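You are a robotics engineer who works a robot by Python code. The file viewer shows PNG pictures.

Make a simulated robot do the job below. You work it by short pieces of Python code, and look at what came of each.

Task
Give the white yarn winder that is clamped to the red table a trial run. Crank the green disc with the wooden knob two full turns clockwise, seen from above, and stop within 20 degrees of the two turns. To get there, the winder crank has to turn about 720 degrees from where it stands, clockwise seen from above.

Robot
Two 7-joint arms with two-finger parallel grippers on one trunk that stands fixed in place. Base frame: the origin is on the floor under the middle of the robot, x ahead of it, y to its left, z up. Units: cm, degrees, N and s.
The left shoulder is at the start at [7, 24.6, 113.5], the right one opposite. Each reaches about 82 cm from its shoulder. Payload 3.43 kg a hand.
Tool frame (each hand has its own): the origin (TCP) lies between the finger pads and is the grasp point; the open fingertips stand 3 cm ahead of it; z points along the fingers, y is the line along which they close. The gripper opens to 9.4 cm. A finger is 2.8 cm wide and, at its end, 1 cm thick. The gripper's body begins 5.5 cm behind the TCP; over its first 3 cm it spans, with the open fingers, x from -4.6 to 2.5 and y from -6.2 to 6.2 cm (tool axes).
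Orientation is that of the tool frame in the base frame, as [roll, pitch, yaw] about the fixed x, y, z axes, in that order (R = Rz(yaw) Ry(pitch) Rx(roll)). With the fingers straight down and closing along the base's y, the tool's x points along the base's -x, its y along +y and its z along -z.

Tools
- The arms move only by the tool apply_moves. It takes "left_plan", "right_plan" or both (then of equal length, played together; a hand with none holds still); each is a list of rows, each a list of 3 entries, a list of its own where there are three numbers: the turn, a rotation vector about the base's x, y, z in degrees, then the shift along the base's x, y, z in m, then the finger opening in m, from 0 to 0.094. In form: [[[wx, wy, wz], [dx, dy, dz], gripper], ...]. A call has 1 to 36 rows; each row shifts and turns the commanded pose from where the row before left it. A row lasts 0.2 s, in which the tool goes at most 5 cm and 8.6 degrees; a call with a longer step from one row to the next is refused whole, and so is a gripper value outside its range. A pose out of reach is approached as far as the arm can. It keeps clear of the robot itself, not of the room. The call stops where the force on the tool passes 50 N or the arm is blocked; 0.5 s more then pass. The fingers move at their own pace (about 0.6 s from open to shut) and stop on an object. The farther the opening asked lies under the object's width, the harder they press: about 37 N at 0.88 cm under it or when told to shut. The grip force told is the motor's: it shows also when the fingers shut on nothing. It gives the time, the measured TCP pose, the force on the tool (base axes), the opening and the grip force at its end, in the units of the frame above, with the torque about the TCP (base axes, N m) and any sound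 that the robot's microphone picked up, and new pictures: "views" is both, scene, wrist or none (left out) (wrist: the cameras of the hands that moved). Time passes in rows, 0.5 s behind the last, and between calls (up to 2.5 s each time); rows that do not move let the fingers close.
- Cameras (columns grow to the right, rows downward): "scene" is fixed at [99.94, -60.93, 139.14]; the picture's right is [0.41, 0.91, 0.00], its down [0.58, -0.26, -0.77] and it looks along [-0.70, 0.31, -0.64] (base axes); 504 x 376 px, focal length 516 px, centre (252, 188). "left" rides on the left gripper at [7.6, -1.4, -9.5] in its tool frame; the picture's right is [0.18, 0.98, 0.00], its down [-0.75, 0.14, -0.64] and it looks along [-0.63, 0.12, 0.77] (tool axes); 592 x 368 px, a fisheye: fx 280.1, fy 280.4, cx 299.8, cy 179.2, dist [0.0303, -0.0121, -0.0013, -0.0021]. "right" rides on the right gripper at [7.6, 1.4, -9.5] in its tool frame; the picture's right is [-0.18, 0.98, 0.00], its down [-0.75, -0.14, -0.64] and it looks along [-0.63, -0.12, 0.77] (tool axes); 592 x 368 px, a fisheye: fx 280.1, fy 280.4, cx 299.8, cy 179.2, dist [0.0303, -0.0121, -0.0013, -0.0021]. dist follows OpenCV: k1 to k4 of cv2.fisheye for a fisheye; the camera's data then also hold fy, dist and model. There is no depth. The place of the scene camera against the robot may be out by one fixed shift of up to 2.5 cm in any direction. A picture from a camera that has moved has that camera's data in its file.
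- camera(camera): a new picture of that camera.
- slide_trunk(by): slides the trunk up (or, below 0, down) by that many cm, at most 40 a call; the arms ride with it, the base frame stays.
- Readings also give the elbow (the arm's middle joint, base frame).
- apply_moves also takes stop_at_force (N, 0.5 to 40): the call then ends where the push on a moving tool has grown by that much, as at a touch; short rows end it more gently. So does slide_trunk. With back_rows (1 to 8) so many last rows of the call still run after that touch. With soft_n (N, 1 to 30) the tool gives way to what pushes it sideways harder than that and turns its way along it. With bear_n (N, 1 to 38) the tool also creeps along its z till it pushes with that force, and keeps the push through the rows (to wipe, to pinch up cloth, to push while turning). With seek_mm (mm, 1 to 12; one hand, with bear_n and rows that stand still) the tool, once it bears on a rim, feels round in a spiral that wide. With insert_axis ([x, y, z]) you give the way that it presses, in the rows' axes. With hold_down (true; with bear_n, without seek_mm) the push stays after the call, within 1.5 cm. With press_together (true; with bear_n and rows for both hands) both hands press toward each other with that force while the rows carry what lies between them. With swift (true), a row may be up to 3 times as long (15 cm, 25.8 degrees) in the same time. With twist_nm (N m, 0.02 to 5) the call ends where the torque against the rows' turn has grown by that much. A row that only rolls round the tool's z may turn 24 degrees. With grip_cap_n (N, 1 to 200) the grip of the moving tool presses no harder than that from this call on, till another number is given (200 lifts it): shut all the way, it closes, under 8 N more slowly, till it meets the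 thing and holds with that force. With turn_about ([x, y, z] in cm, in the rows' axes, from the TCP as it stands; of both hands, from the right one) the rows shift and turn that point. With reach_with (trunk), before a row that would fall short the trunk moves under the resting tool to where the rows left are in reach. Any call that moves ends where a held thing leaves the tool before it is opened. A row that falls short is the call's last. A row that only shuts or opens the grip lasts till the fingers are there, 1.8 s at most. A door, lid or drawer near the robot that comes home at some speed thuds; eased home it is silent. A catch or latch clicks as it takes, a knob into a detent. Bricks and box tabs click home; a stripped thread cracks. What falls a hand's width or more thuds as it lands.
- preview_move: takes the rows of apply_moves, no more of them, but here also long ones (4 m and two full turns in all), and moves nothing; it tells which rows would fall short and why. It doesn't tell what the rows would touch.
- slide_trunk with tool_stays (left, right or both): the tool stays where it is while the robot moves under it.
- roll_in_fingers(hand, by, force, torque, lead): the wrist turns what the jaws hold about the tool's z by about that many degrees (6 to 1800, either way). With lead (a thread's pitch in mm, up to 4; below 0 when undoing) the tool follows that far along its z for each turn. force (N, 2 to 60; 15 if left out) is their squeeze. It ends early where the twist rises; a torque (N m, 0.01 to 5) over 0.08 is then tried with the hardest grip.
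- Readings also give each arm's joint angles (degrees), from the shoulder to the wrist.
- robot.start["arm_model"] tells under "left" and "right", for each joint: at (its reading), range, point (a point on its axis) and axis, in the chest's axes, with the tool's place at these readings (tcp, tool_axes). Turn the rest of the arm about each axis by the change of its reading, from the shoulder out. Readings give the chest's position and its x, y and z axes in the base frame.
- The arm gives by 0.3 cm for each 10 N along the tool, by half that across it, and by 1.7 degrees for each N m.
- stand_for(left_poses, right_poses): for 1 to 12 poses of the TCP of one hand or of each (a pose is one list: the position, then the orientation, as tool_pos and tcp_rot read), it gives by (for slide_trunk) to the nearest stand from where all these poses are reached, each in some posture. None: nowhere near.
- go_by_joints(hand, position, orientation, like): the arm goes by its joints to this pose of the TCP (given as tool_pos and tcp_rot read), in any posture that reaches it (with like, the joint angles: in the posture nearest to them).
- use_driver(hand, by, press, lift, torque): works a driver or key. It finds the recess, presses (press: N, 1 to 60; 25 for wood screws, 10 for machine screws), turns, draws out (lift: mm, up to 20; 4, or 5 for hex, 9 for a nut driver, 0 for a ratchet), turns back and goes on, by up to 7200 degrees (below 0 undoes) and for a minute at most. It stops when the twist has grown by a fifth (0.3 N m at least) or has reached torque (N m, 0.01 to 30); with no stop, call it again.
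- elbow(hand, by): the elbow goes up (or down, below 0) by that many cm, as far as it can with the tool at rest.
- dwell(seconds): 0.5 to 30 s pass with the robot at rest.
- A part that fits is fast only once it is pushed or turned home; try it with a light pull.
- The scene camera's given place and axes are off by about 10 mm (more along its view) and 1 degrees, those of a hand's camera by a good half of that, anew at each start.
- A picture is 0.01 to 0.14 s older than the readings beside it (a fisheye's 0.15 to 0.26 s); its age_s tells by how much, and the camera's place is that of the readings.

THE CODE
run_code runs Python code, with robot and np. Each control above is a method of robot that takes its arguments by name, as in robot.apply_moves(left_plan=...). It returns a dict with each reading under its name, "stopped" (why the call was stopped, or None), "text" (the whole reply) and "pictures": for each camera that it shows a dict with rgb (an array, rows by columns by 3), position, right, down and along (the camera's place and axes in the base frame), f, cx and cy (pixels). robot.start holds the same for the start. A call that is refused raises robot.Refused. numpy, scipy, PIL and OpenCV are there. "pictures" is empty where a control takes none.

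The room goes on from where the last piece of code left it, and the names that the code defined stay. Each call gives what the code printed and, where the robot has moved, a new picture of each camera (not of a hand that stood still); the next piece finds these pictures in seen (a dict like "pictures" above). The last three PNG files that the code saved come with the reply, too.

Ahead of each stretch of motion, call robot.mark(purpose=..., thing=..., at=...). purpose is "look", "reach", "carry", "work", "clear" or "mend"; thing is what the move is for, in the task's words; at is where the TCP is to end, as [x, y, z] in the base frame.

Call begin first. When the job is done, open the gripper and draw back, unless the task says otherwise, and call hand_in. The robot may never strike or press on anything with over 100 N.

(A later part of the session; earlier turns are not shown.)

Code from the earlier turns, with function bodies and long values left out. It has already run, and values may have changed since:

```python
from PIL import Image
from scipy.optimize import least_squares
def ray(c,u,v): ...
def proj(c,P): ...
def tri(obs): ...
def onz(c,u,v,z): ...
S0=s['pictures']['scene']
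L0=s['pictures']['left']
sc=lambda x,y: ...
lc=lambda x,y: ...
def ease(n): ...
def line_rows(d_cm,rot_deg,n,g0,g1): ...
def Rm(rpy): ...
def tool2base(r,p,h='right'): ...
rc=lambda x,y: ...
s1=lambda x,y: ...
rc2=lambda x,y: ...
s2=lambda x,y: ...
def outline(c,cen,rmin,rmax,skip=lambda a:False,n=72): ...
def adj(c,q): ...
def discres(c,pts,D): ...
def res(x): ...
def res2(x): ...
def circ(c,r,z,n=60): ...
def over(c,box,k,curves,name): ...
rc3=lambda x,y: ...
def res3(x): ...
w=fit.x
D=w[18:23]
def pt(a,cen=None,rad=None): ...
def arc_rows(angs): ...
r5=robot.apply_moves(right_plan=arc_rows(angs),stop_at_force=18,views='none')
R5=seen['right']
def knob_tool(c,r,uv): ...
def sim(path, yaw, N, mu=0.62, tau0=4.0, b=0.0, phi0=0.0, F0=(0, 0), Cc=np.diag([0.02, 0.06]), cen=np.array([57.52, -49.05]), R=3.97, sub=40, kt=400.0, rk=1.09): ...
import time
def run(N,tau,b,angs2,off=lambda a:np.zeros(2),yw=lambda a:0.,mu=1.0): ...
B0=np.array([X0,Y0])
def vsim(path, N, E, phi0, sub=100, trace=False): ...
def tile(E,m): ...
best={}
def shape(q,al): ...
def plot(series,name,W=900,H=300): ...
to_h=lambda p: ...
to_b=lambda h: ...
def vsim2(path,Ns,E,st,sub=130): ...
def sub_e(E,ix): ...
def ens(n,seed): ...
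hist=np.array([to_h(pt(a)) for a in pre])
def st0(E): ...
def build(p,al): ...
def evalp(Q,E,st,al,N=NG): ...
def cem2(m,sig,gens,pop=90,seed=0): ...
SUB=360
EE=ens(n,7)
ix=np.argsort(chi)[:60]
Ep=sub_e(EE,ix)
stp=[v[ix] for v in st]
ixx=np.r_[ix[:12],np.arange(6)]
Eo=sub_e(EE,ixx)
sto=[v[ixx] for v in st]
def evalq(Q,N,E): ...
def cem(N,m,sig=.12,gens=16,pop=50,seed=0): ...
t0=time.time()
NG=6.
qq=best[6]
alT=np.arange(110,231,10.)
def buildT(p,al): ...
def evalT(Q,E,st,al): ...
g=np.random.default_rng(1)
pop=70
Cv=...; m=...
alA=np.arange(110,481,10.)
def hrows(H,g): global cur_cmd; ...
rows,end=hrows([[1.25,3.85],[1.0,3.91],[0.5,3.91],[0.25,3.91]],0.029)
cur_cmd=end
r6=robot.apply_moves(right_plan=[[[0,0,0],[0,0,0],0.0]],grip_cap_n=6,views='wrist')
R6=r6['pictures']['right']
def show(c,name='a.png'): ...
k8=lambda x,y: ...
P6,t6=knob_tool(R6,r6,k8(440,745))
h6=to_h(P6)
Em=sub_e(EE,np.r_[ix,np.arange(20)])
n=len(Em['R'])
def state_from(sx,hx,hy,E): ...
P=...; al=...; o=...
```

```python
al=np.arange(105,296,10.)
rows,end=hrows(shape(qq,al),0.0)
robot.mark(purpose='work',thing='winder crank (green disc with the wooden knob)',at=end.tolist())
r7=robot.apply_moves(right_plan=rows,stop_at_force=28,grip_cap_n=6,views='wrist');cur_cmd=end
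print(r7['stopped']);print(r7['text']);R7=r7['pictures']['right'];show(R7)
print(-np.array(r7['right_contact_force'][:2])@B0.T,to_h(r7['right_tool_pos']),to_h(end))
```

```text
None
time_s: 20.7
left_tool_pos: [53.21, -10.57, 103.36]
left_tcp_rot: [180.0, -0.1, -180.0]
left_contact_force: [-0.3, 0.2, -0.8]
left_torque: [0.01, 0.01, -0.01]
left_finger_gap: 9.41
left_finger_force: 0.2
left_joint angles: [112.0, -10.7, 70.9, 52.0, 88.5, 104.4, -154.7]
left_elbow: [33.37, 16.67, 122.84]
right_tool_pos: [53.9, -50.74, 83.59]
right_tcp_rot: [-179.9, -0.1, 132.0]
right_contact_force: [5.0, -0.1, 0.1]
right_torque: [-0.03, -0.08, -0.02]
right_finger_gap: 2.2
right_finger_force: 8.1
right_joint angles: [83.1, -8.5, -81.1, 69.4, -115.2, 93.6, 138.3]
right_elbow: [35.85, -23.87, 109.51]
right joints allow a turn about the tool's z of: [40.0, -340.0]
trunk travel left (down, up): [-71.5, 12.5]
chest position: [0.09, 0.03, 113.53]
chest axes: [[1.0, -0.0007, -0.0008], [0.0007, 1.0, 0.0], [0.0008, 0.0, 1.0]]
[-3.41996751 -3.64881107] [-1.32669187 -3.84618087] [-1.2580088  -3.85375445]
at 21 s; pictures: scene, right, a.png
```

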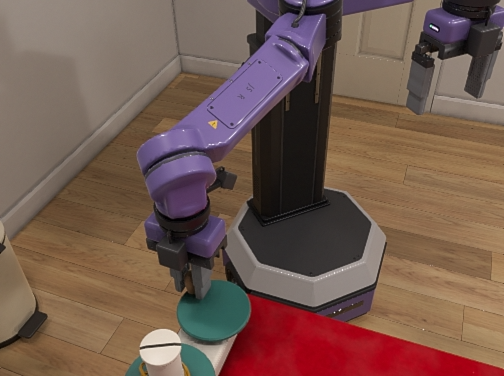

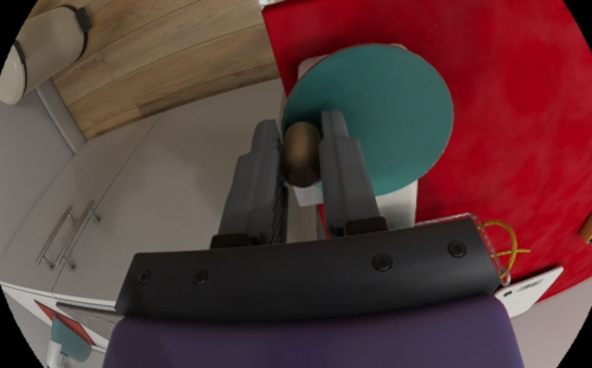

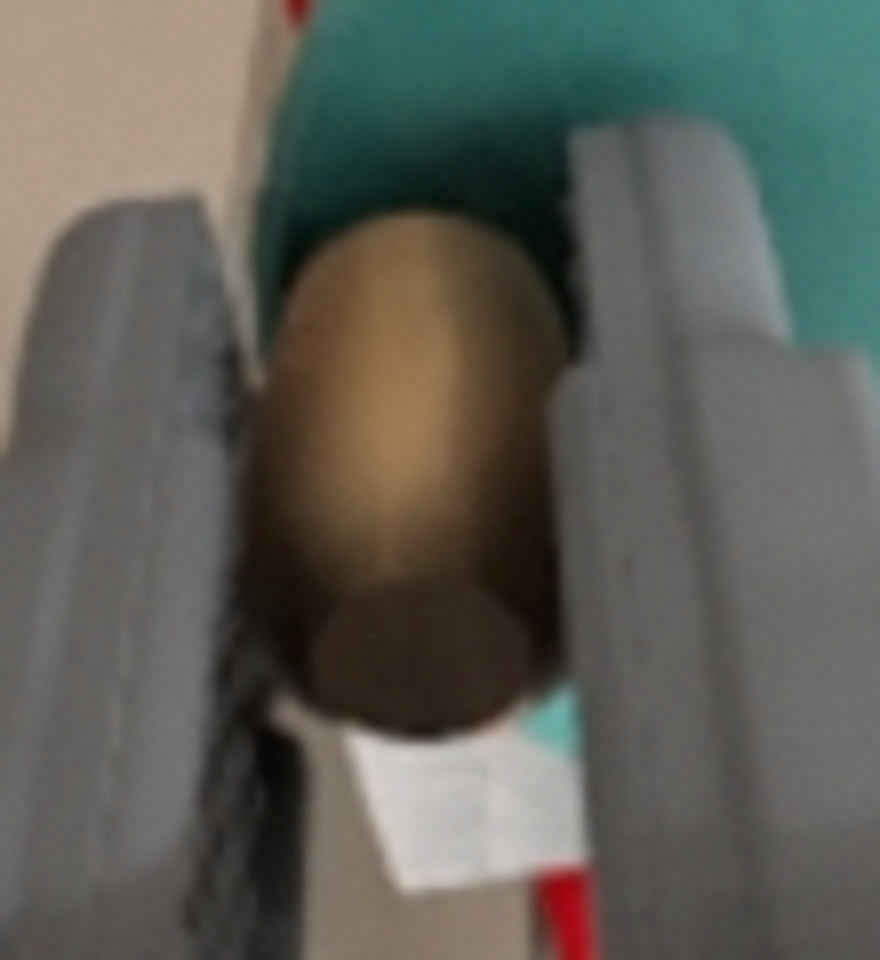

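```python
def crank_meas(c,r,uv,cen_px,rmin,rmax,skip):
    a=adj(c,w[:6]);oo=outline(c,cen_px,rmin,rmax,skip,n=90)
    P=np.array([onz(a,u,v,D[2]-.1) for u,v in oo]);f=least_squares(lambda q:np.hypot(P[:,0]-q[0],P[:,1]-q[1])-q[2],[*P[:,:2].mean(0),5],loss='soft_l1',f_scale=.03)
    Pk,tk=knob_tool(c,r,uv);v=Pk[:2]-f.x[:2]
    print(len(oo),'disc',f.x.round(2),to_h(f.x[:2]).round(2),np.std(f.fun).round(3),'knob',to_h(Pk).round(2),'in tool',tk.round(2),'R %.2f'%np.hypot(*v),'angle %.1f'%((135.5-np.degrees(np.arctan2(v[1],v[0])))%360))
crank_meas(R7,r7,k8(422,655),(370,120),55,100,lambda a:85<a<200)
crank_meas(R6,r6,k8(440,745),(238,120),55,100,lambda a:-1<a<100 or a>345)
crank_meas(R5,r5,(250+(968-660)/6-.5,95+447/6-.5),(235,108),55,100,lambda a:-1<a<100 or a>345)
Image.fromarray(seen['scene']['rgb']).crop((110,230,290,376)).resize((1080,876),Image.BICUBIC).save('a.png')
```

```text
62 disc [ 57.37 -49.08   5.18] [-0.24 -0.16] 0.015 knob [-1.38 -3.99] in tool [ 0.05 -0.15 -0.21] R 4.00 angle 290.1
62 disc [ 57.64 -49.05   5.16] [-0.08  0.06] 0.018 knob [0.72 3.9 ] in tool [-0.5  -0.02 -0.37] R 3.92 angle 105.3
62 disc [ 57.69 -49.16   5.19] [0.04 0.03] 0.013 knob [0.66 3.92] in tool [ 0.51 -0.01 -0.19] R 3.94 angle 102.7
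at 21 s; pictures: a.png
```

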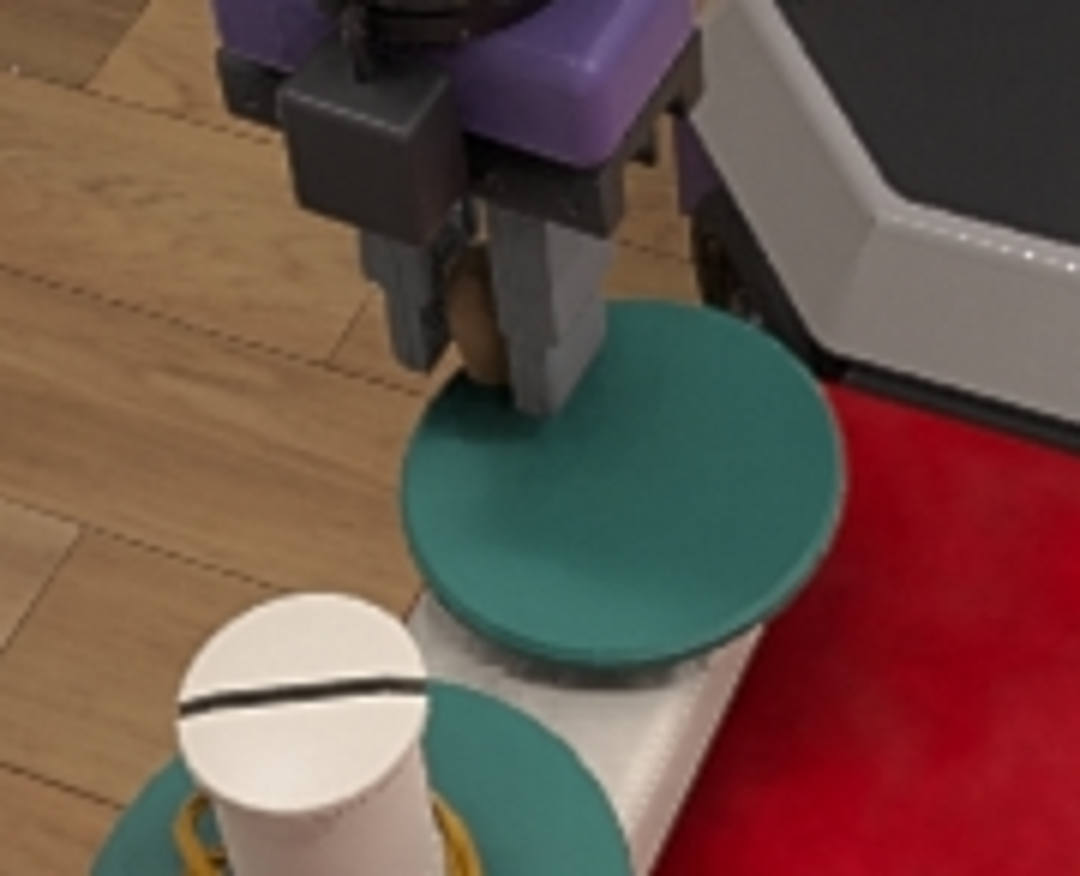

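```python
g=np.random.default_rng(2);n=40;E2=ens(n,11)
E2['R']=g.uniform(3.93,4.04,n);E2['cx']=g.uniform(-.25,.05,n);E2['cy']=g.uniform(-.08,.06,n);E2['mu']=g.uniform(.7,1.1,n);E2['tau']=g.uniform(2,12,n)
hx,hy=-1.33,-3.85
a0=2*np.pi-np.arccos((E2['cx']-(hx-.05))/E2['R'])
al=np.linspace(295,717,37)[1:]
for dq in (0,.08,.16):
  for N in (6,8):
    q=qq.copy();q[3]+=dq
    P=np.vstack([to_h(cur_cmd),shape(q,al)+[-.05,0]])
    o,_=vsim2(np.repeat(P[:,None],n,1),N,E2,[a0,np.full(n,hx),E2['cy']+E2['R']*np.sin(a0),np.zeros(n),np.zeros(n)],sub=SUB)
    print(dq,N,'shift min',np.percentile(o[:,1].min(0),[0,10,50]).round(2),'max',np.percentile(o[:,1].max(0),[50,90,100]).round(2),'F',np.percentile(np.hypot(o[:,2],o[:,3]).max(0),[10,50,90,100]).round(0),'end',o[-1,0].mean().round(1),o[-1,0].std().round(1))
```

```text
0 6 shift min [-0.98 -0.85 -0.75] max [0.69 0.94 1.07] F [13. 16. 21. 25.] end 717.3 1.7
0 8 shift min [-1.02 -0.94 -0.77] max [0.74 1.04 1.15] F [14. 18. 22. 25.] end 716.6 1.9
0.08 6 shift min [-0.87 -0.79 -0.75] max [0.62 0.82 0.95] F [12. 15. 20. 26.] end 717.2 1.5
0.08 8 shift min [-0.91 -0.87 -0.76] max [0.7  0.88 1.  ] F [13. 17. 22. 26.] end 716.4 1.9
0.16 6 shift min [-0.81 -0.79 -0.75] max [0.65 0.81 0.91] F [13. 15. 20. 26.] end 717.1 1.6
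0.16 8 shift min [-0.9  -0.78 -0.76] max [0.64 0.83 0.99] F [13. 17. 22. 26.] end 716.3 1.9
at 21 s; pictures: none, as the robot has not moved
```

```python
q=qq.copy();q[3]+=.08
al=np.linspace(295,719,37)[1:]
rows,end=hrows(shape(q,al)+[-.05,0],0.0)
robot.mark(purpose='work',thing='winder crank (green disc with the wooden knob)',at=end.tolist())
r8=robot.apply_moves(right_plan=rows,stop_at_force=30,grip_cap_n=6,views='wrist');cur_cmd=end
print(r8['stopped']);print(r8['text']);R8=r8['pictures']['right'];show(R8)
print(-np.array(r8['right_contact_force'][:2])@B0.T,to_h(r8['right_tool_pos']),to_h(end))
```

```text
None
time_s: 33.6
left_tool_pos: [53.17, -10.55, 103.49]
left_tcp_rot: [180.0, 0.0, -180.0]
left_contact_force: [0.4, -0.1, 0.1]
left_torque: [-0.01, 0.01, 0.04]
left_finger_gap: 9.41
left_finger_force: 0.0
left_joint angles: [112.0, -10.8, 70.8, 51.8, 88.4, 104.4, -154.9]
left_elbow: [33.4, 16.53, 123.05]
right_tool_pos: [54.58, -45.99, 83.53]
right_tcp_rot: [-179.7, -0.2, 131.8]
right_contact_force: [-3.3, 0.6, 0.4]
right_torque: [-0.01, 0.08, -0.09]
right_finger_gap: 2.19
right_finger_force: 7.3
right_joint angles: [83.5, -15.9, -80.9, 74.1, -115.1, 93.2, 141.3]
right_elbow: [35.34, -19.4, 109.99]
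right joints allow a turn about the tool's z of: [30.0, -340.0]
trunk travel left (down, up): [-71.5, 12.5]
chest position: [-0.0, -0.06, 113.58]
chest axes: [[1.0, 0.0001, 0.0005], [-0.0001, 1.0, 0.0001], [-0.0005, -0.0001, 1.0]]
[2.6540179  2.05089956] [-4.40162098 -0.16247201] [-4.20015665 -0.02339953]
at 34 s; pictures: scene, right, a.png
```

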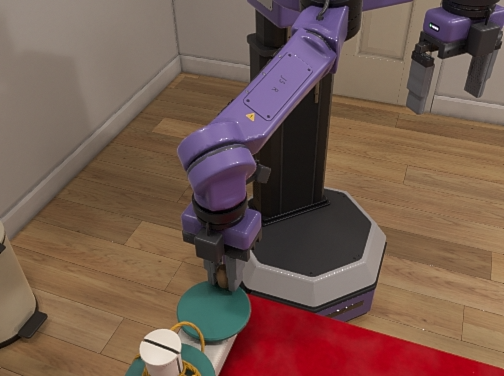

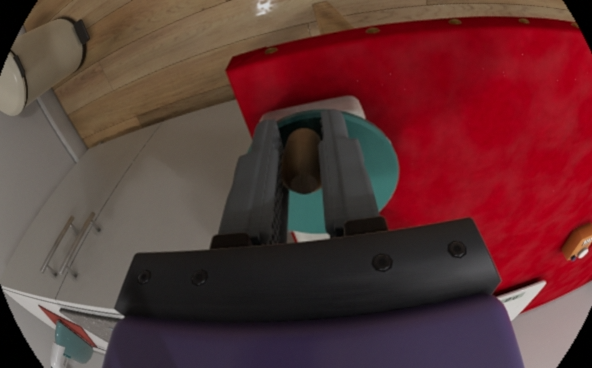

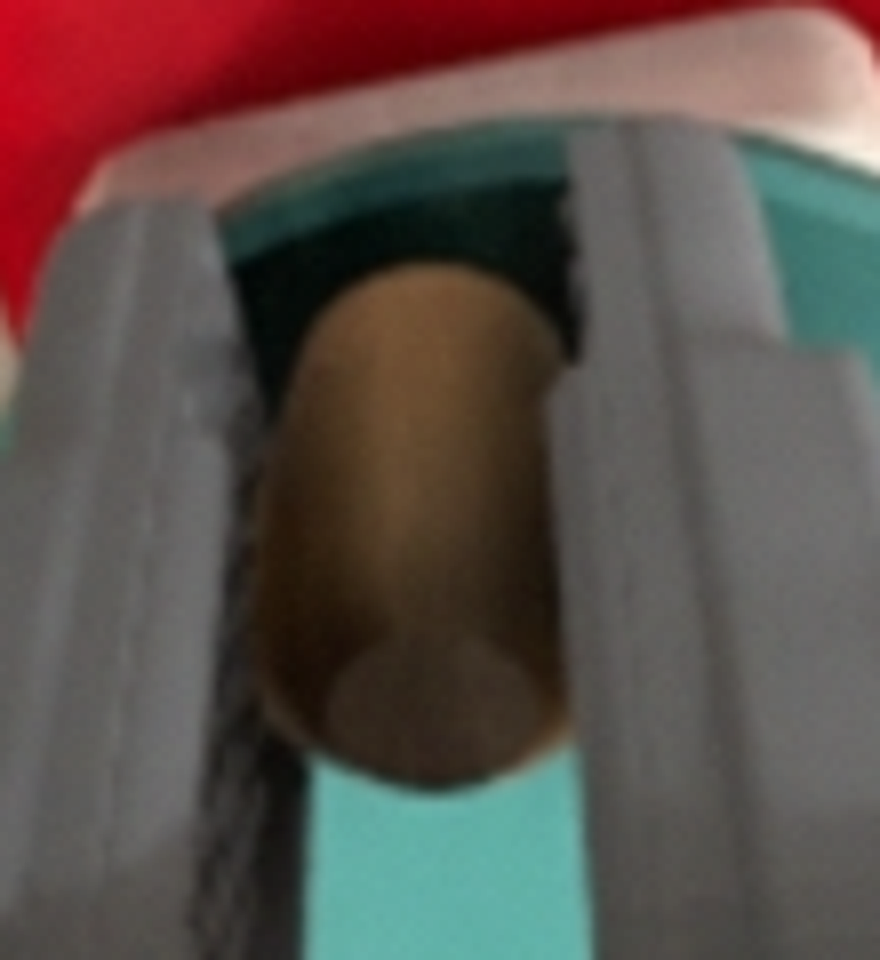

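```python
tgt=cur_cmd+np.array([-5,1,14.])
e=ease(8);rows=[[[0,0,0],[0,0,0],0.05]]
P=np.array([[-5*max(0,(u-.3)/.7)**1.5,1*max(0,(u-.3)/.7)**1.5,14*u] for u in e])
rows+=[[[0,0,0],(d/100).tolist(),float(min(.094,.05+.044*e[i+1]*1.5))] for i,d in enumerate(np.diff(P,axis=0))]
robot.mark(purpose='clear',thing='wooden knob of the yarn winder',at=tgt.tolist())
r9=robot.apply_moves(right_plan=rows,grip_cap_n=200,views='both')
print(r9['text']);R9=r9['pictures']['right'];S9=r9['pictures']['scene']
A=Image.fromarray(S0['rgb']).crop((120,250,270,376)).resize((750,630),Image.BICUBIC)
B=Image.fromarray(S9['rgb']).crop((120,250,270,376)).resize((750,630),Image.BICUBIC)
im=Image.new('RGB',(1500,630));im.paste(A,(0,0));im.paste(B,(750,0));im.save('a.png')
Image.fromarray(R9['rgb']).crop((230,70,370,250)).resize((980,1260),Image.BICUBIC).save('b.png')
```

```text
time_s: 37.5
left_tool_pos: [53.17, -10.49, 103.45]
left_tcp_rot: [180.0, 0.0, -179.9]
left_contact_force: [-0.1, 0.3, 0.7]
left_torque: [0.0, -0.01, 0.04]
left_finger_gap: 9.41
left_finger_force: 0.0
left_joint angles: [112.0, -10.8, 70.8, 51.8, 88.6, 104.4, -154.9]
left_elbow: [33.25, 16.19, 123.19]
right_tool_pos: [49.9, -44.94, 97.39]
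right_tcp_rot: [179.9, 0.0, 131.6]
right_contact_force: [-0.2, 0.0, 0.6]
right_torque: [-0.03, -0.03, 0.01]
right_finger_gap: 9.37
right_finger_force: 0.0
right_joint angles: [119.3, -18.5, -59.9, 92.7, -142.8, 84.3, 141.9]
right_elbow: [32.57, -18.01, 125.99]
right joints allow a turn about the tool's z of: [30.0, -330.0]
trunk travel left (down, up): [-71.5, 12.5]
chest position: [0.17, 0.05, 113.49]
chest axes: [[1.0, 0.0, -0.0002], [0.0, 1.0, 0.0002], [0.0002, -0.0002, 1.0]]
at 38 s; pictures: scene, right, a.png, b.png
```

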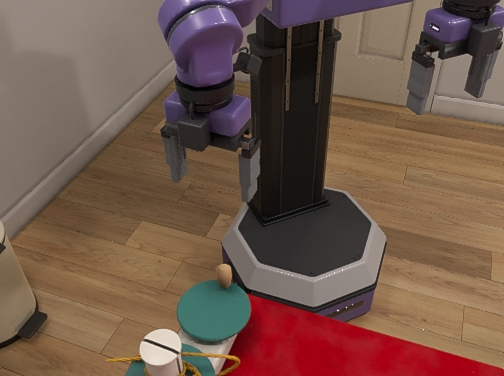

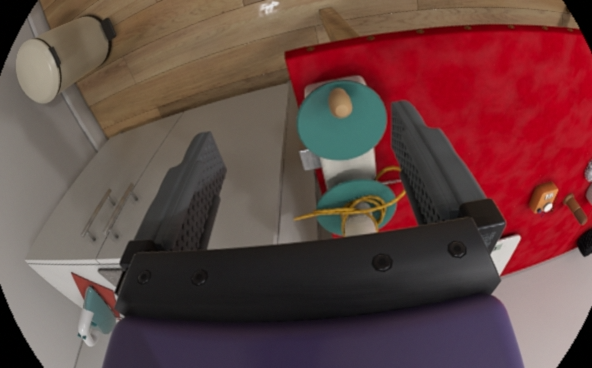

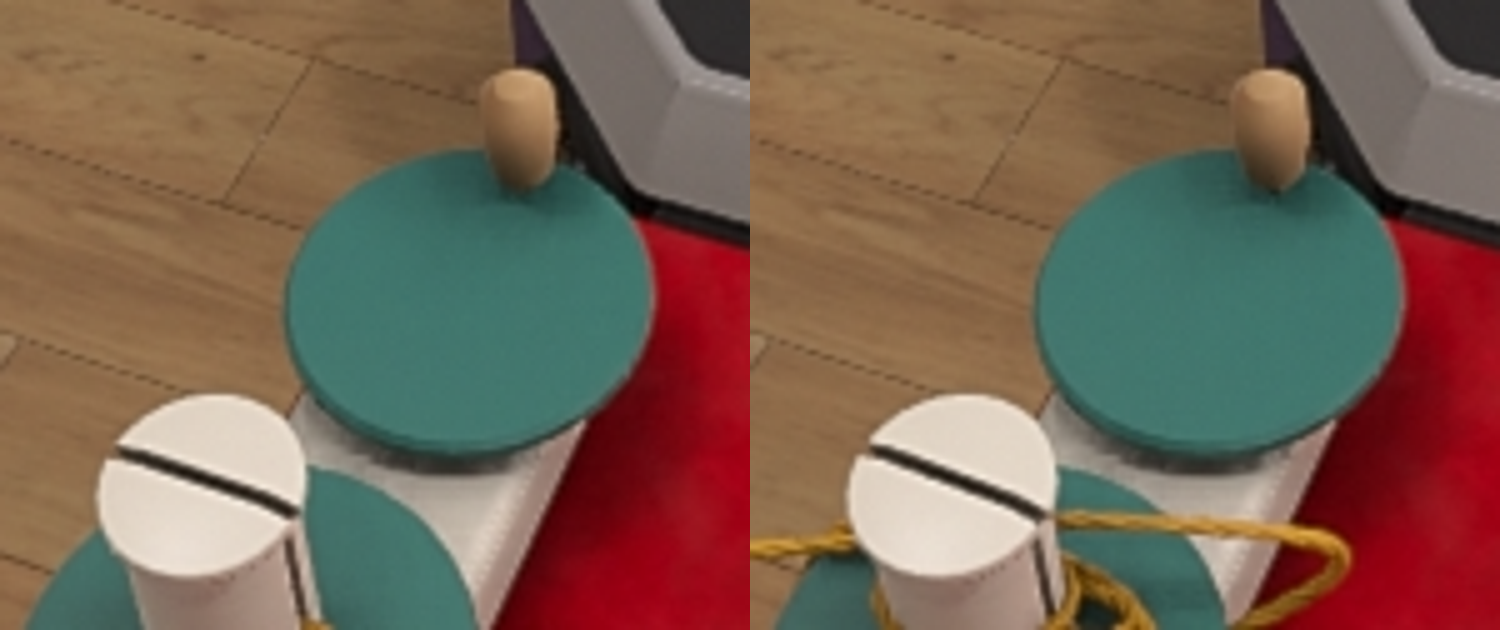

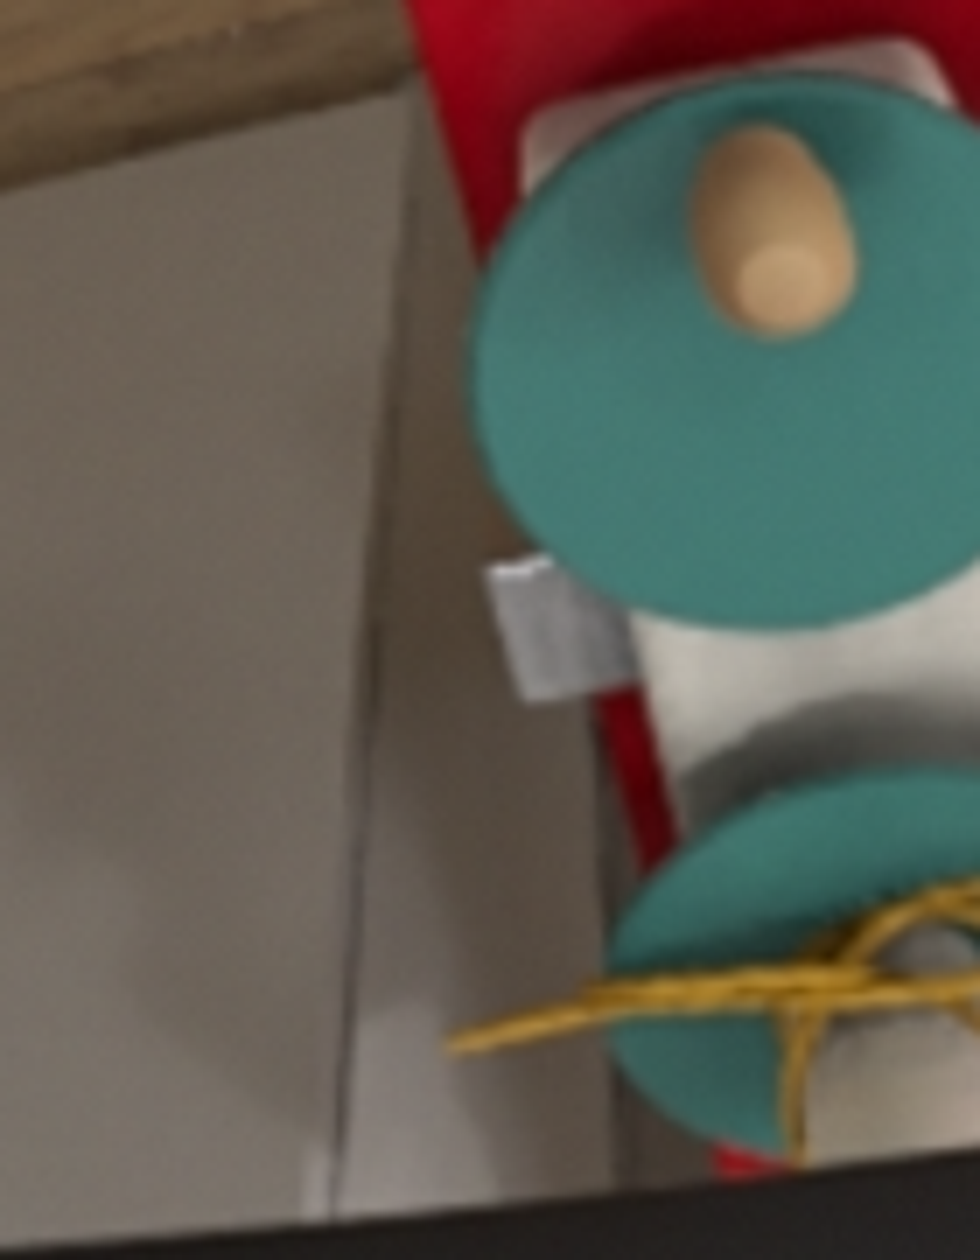

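```python
L9=robot.camera(camera='left')['pictures']['left'];S10=robot.camera(camera='scene')['pictures']['scene']
A=Image.fromarray(L0['rgb']).crop((0,0,150,270)).resize((600,1080),Image.BICUBIC)
B=Image.fromarray(L9['rgb']).crop((0,0,150,270)).resize((600,1080),Image.BICUBIC)
im=Image.new('RGB',(1200,1080));im.paste(A,(0,0));im.paste(B,(600,0));im.save('a.png')
crank_meas(R9,r9,(230+783/7-.5,70+283/7-.5),(342,120),28,56,lambda a:245<a<290)
def kc(c):
    a=c['rgb'][258:282,212:238].astype(float);m=(a[...,0]>150)&(a[...,0]-a[...,2]>55);yy,xx=np.nonzero(m);return xx.mean(),yy.mean(),m.sum()
print(kc(S0),kc(S9),kc(S10))
```

```text
77 disc [ 57.54 -49.07   5.15] [-0.13 -0.03] 0.037 knob [-4.1  -0.22] in tool [-4.2   2.72 13.59] R 3.97 angle 0.7
(np.float64(13.288135593220339), np.float64(11.652542372881356), np.int64(118)) (np.float64(13.491803278688524), np.float64(11.745901639344263), np.int64(122)) (np.float64(13.545454545454545), np.float64(11.785123966942148), np.int64(121))
at 38 s; pictures: a.png
```

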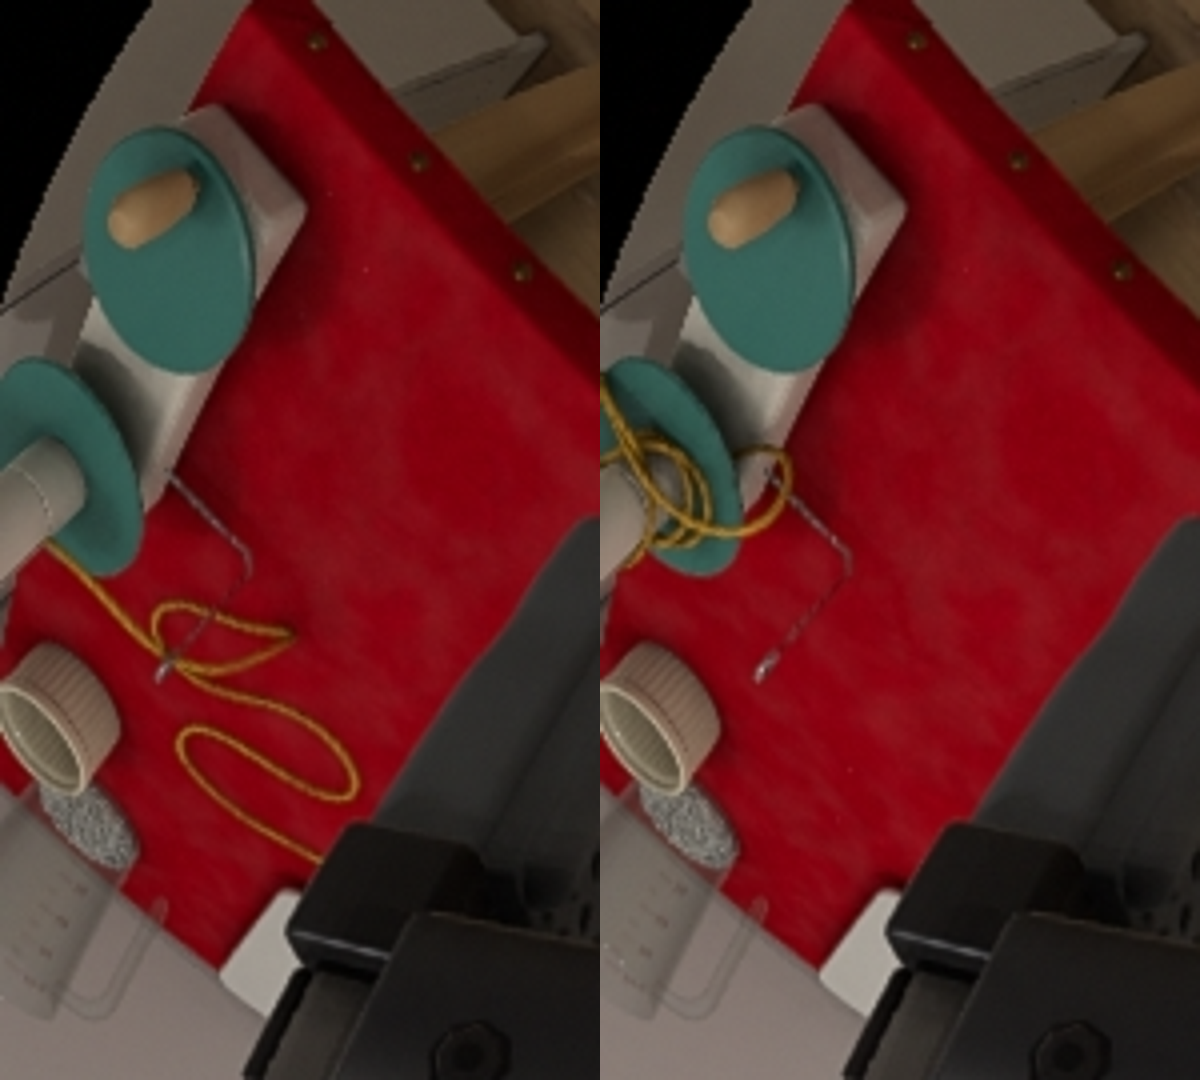

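Request:
hand_in()

```text
Handed in.
```

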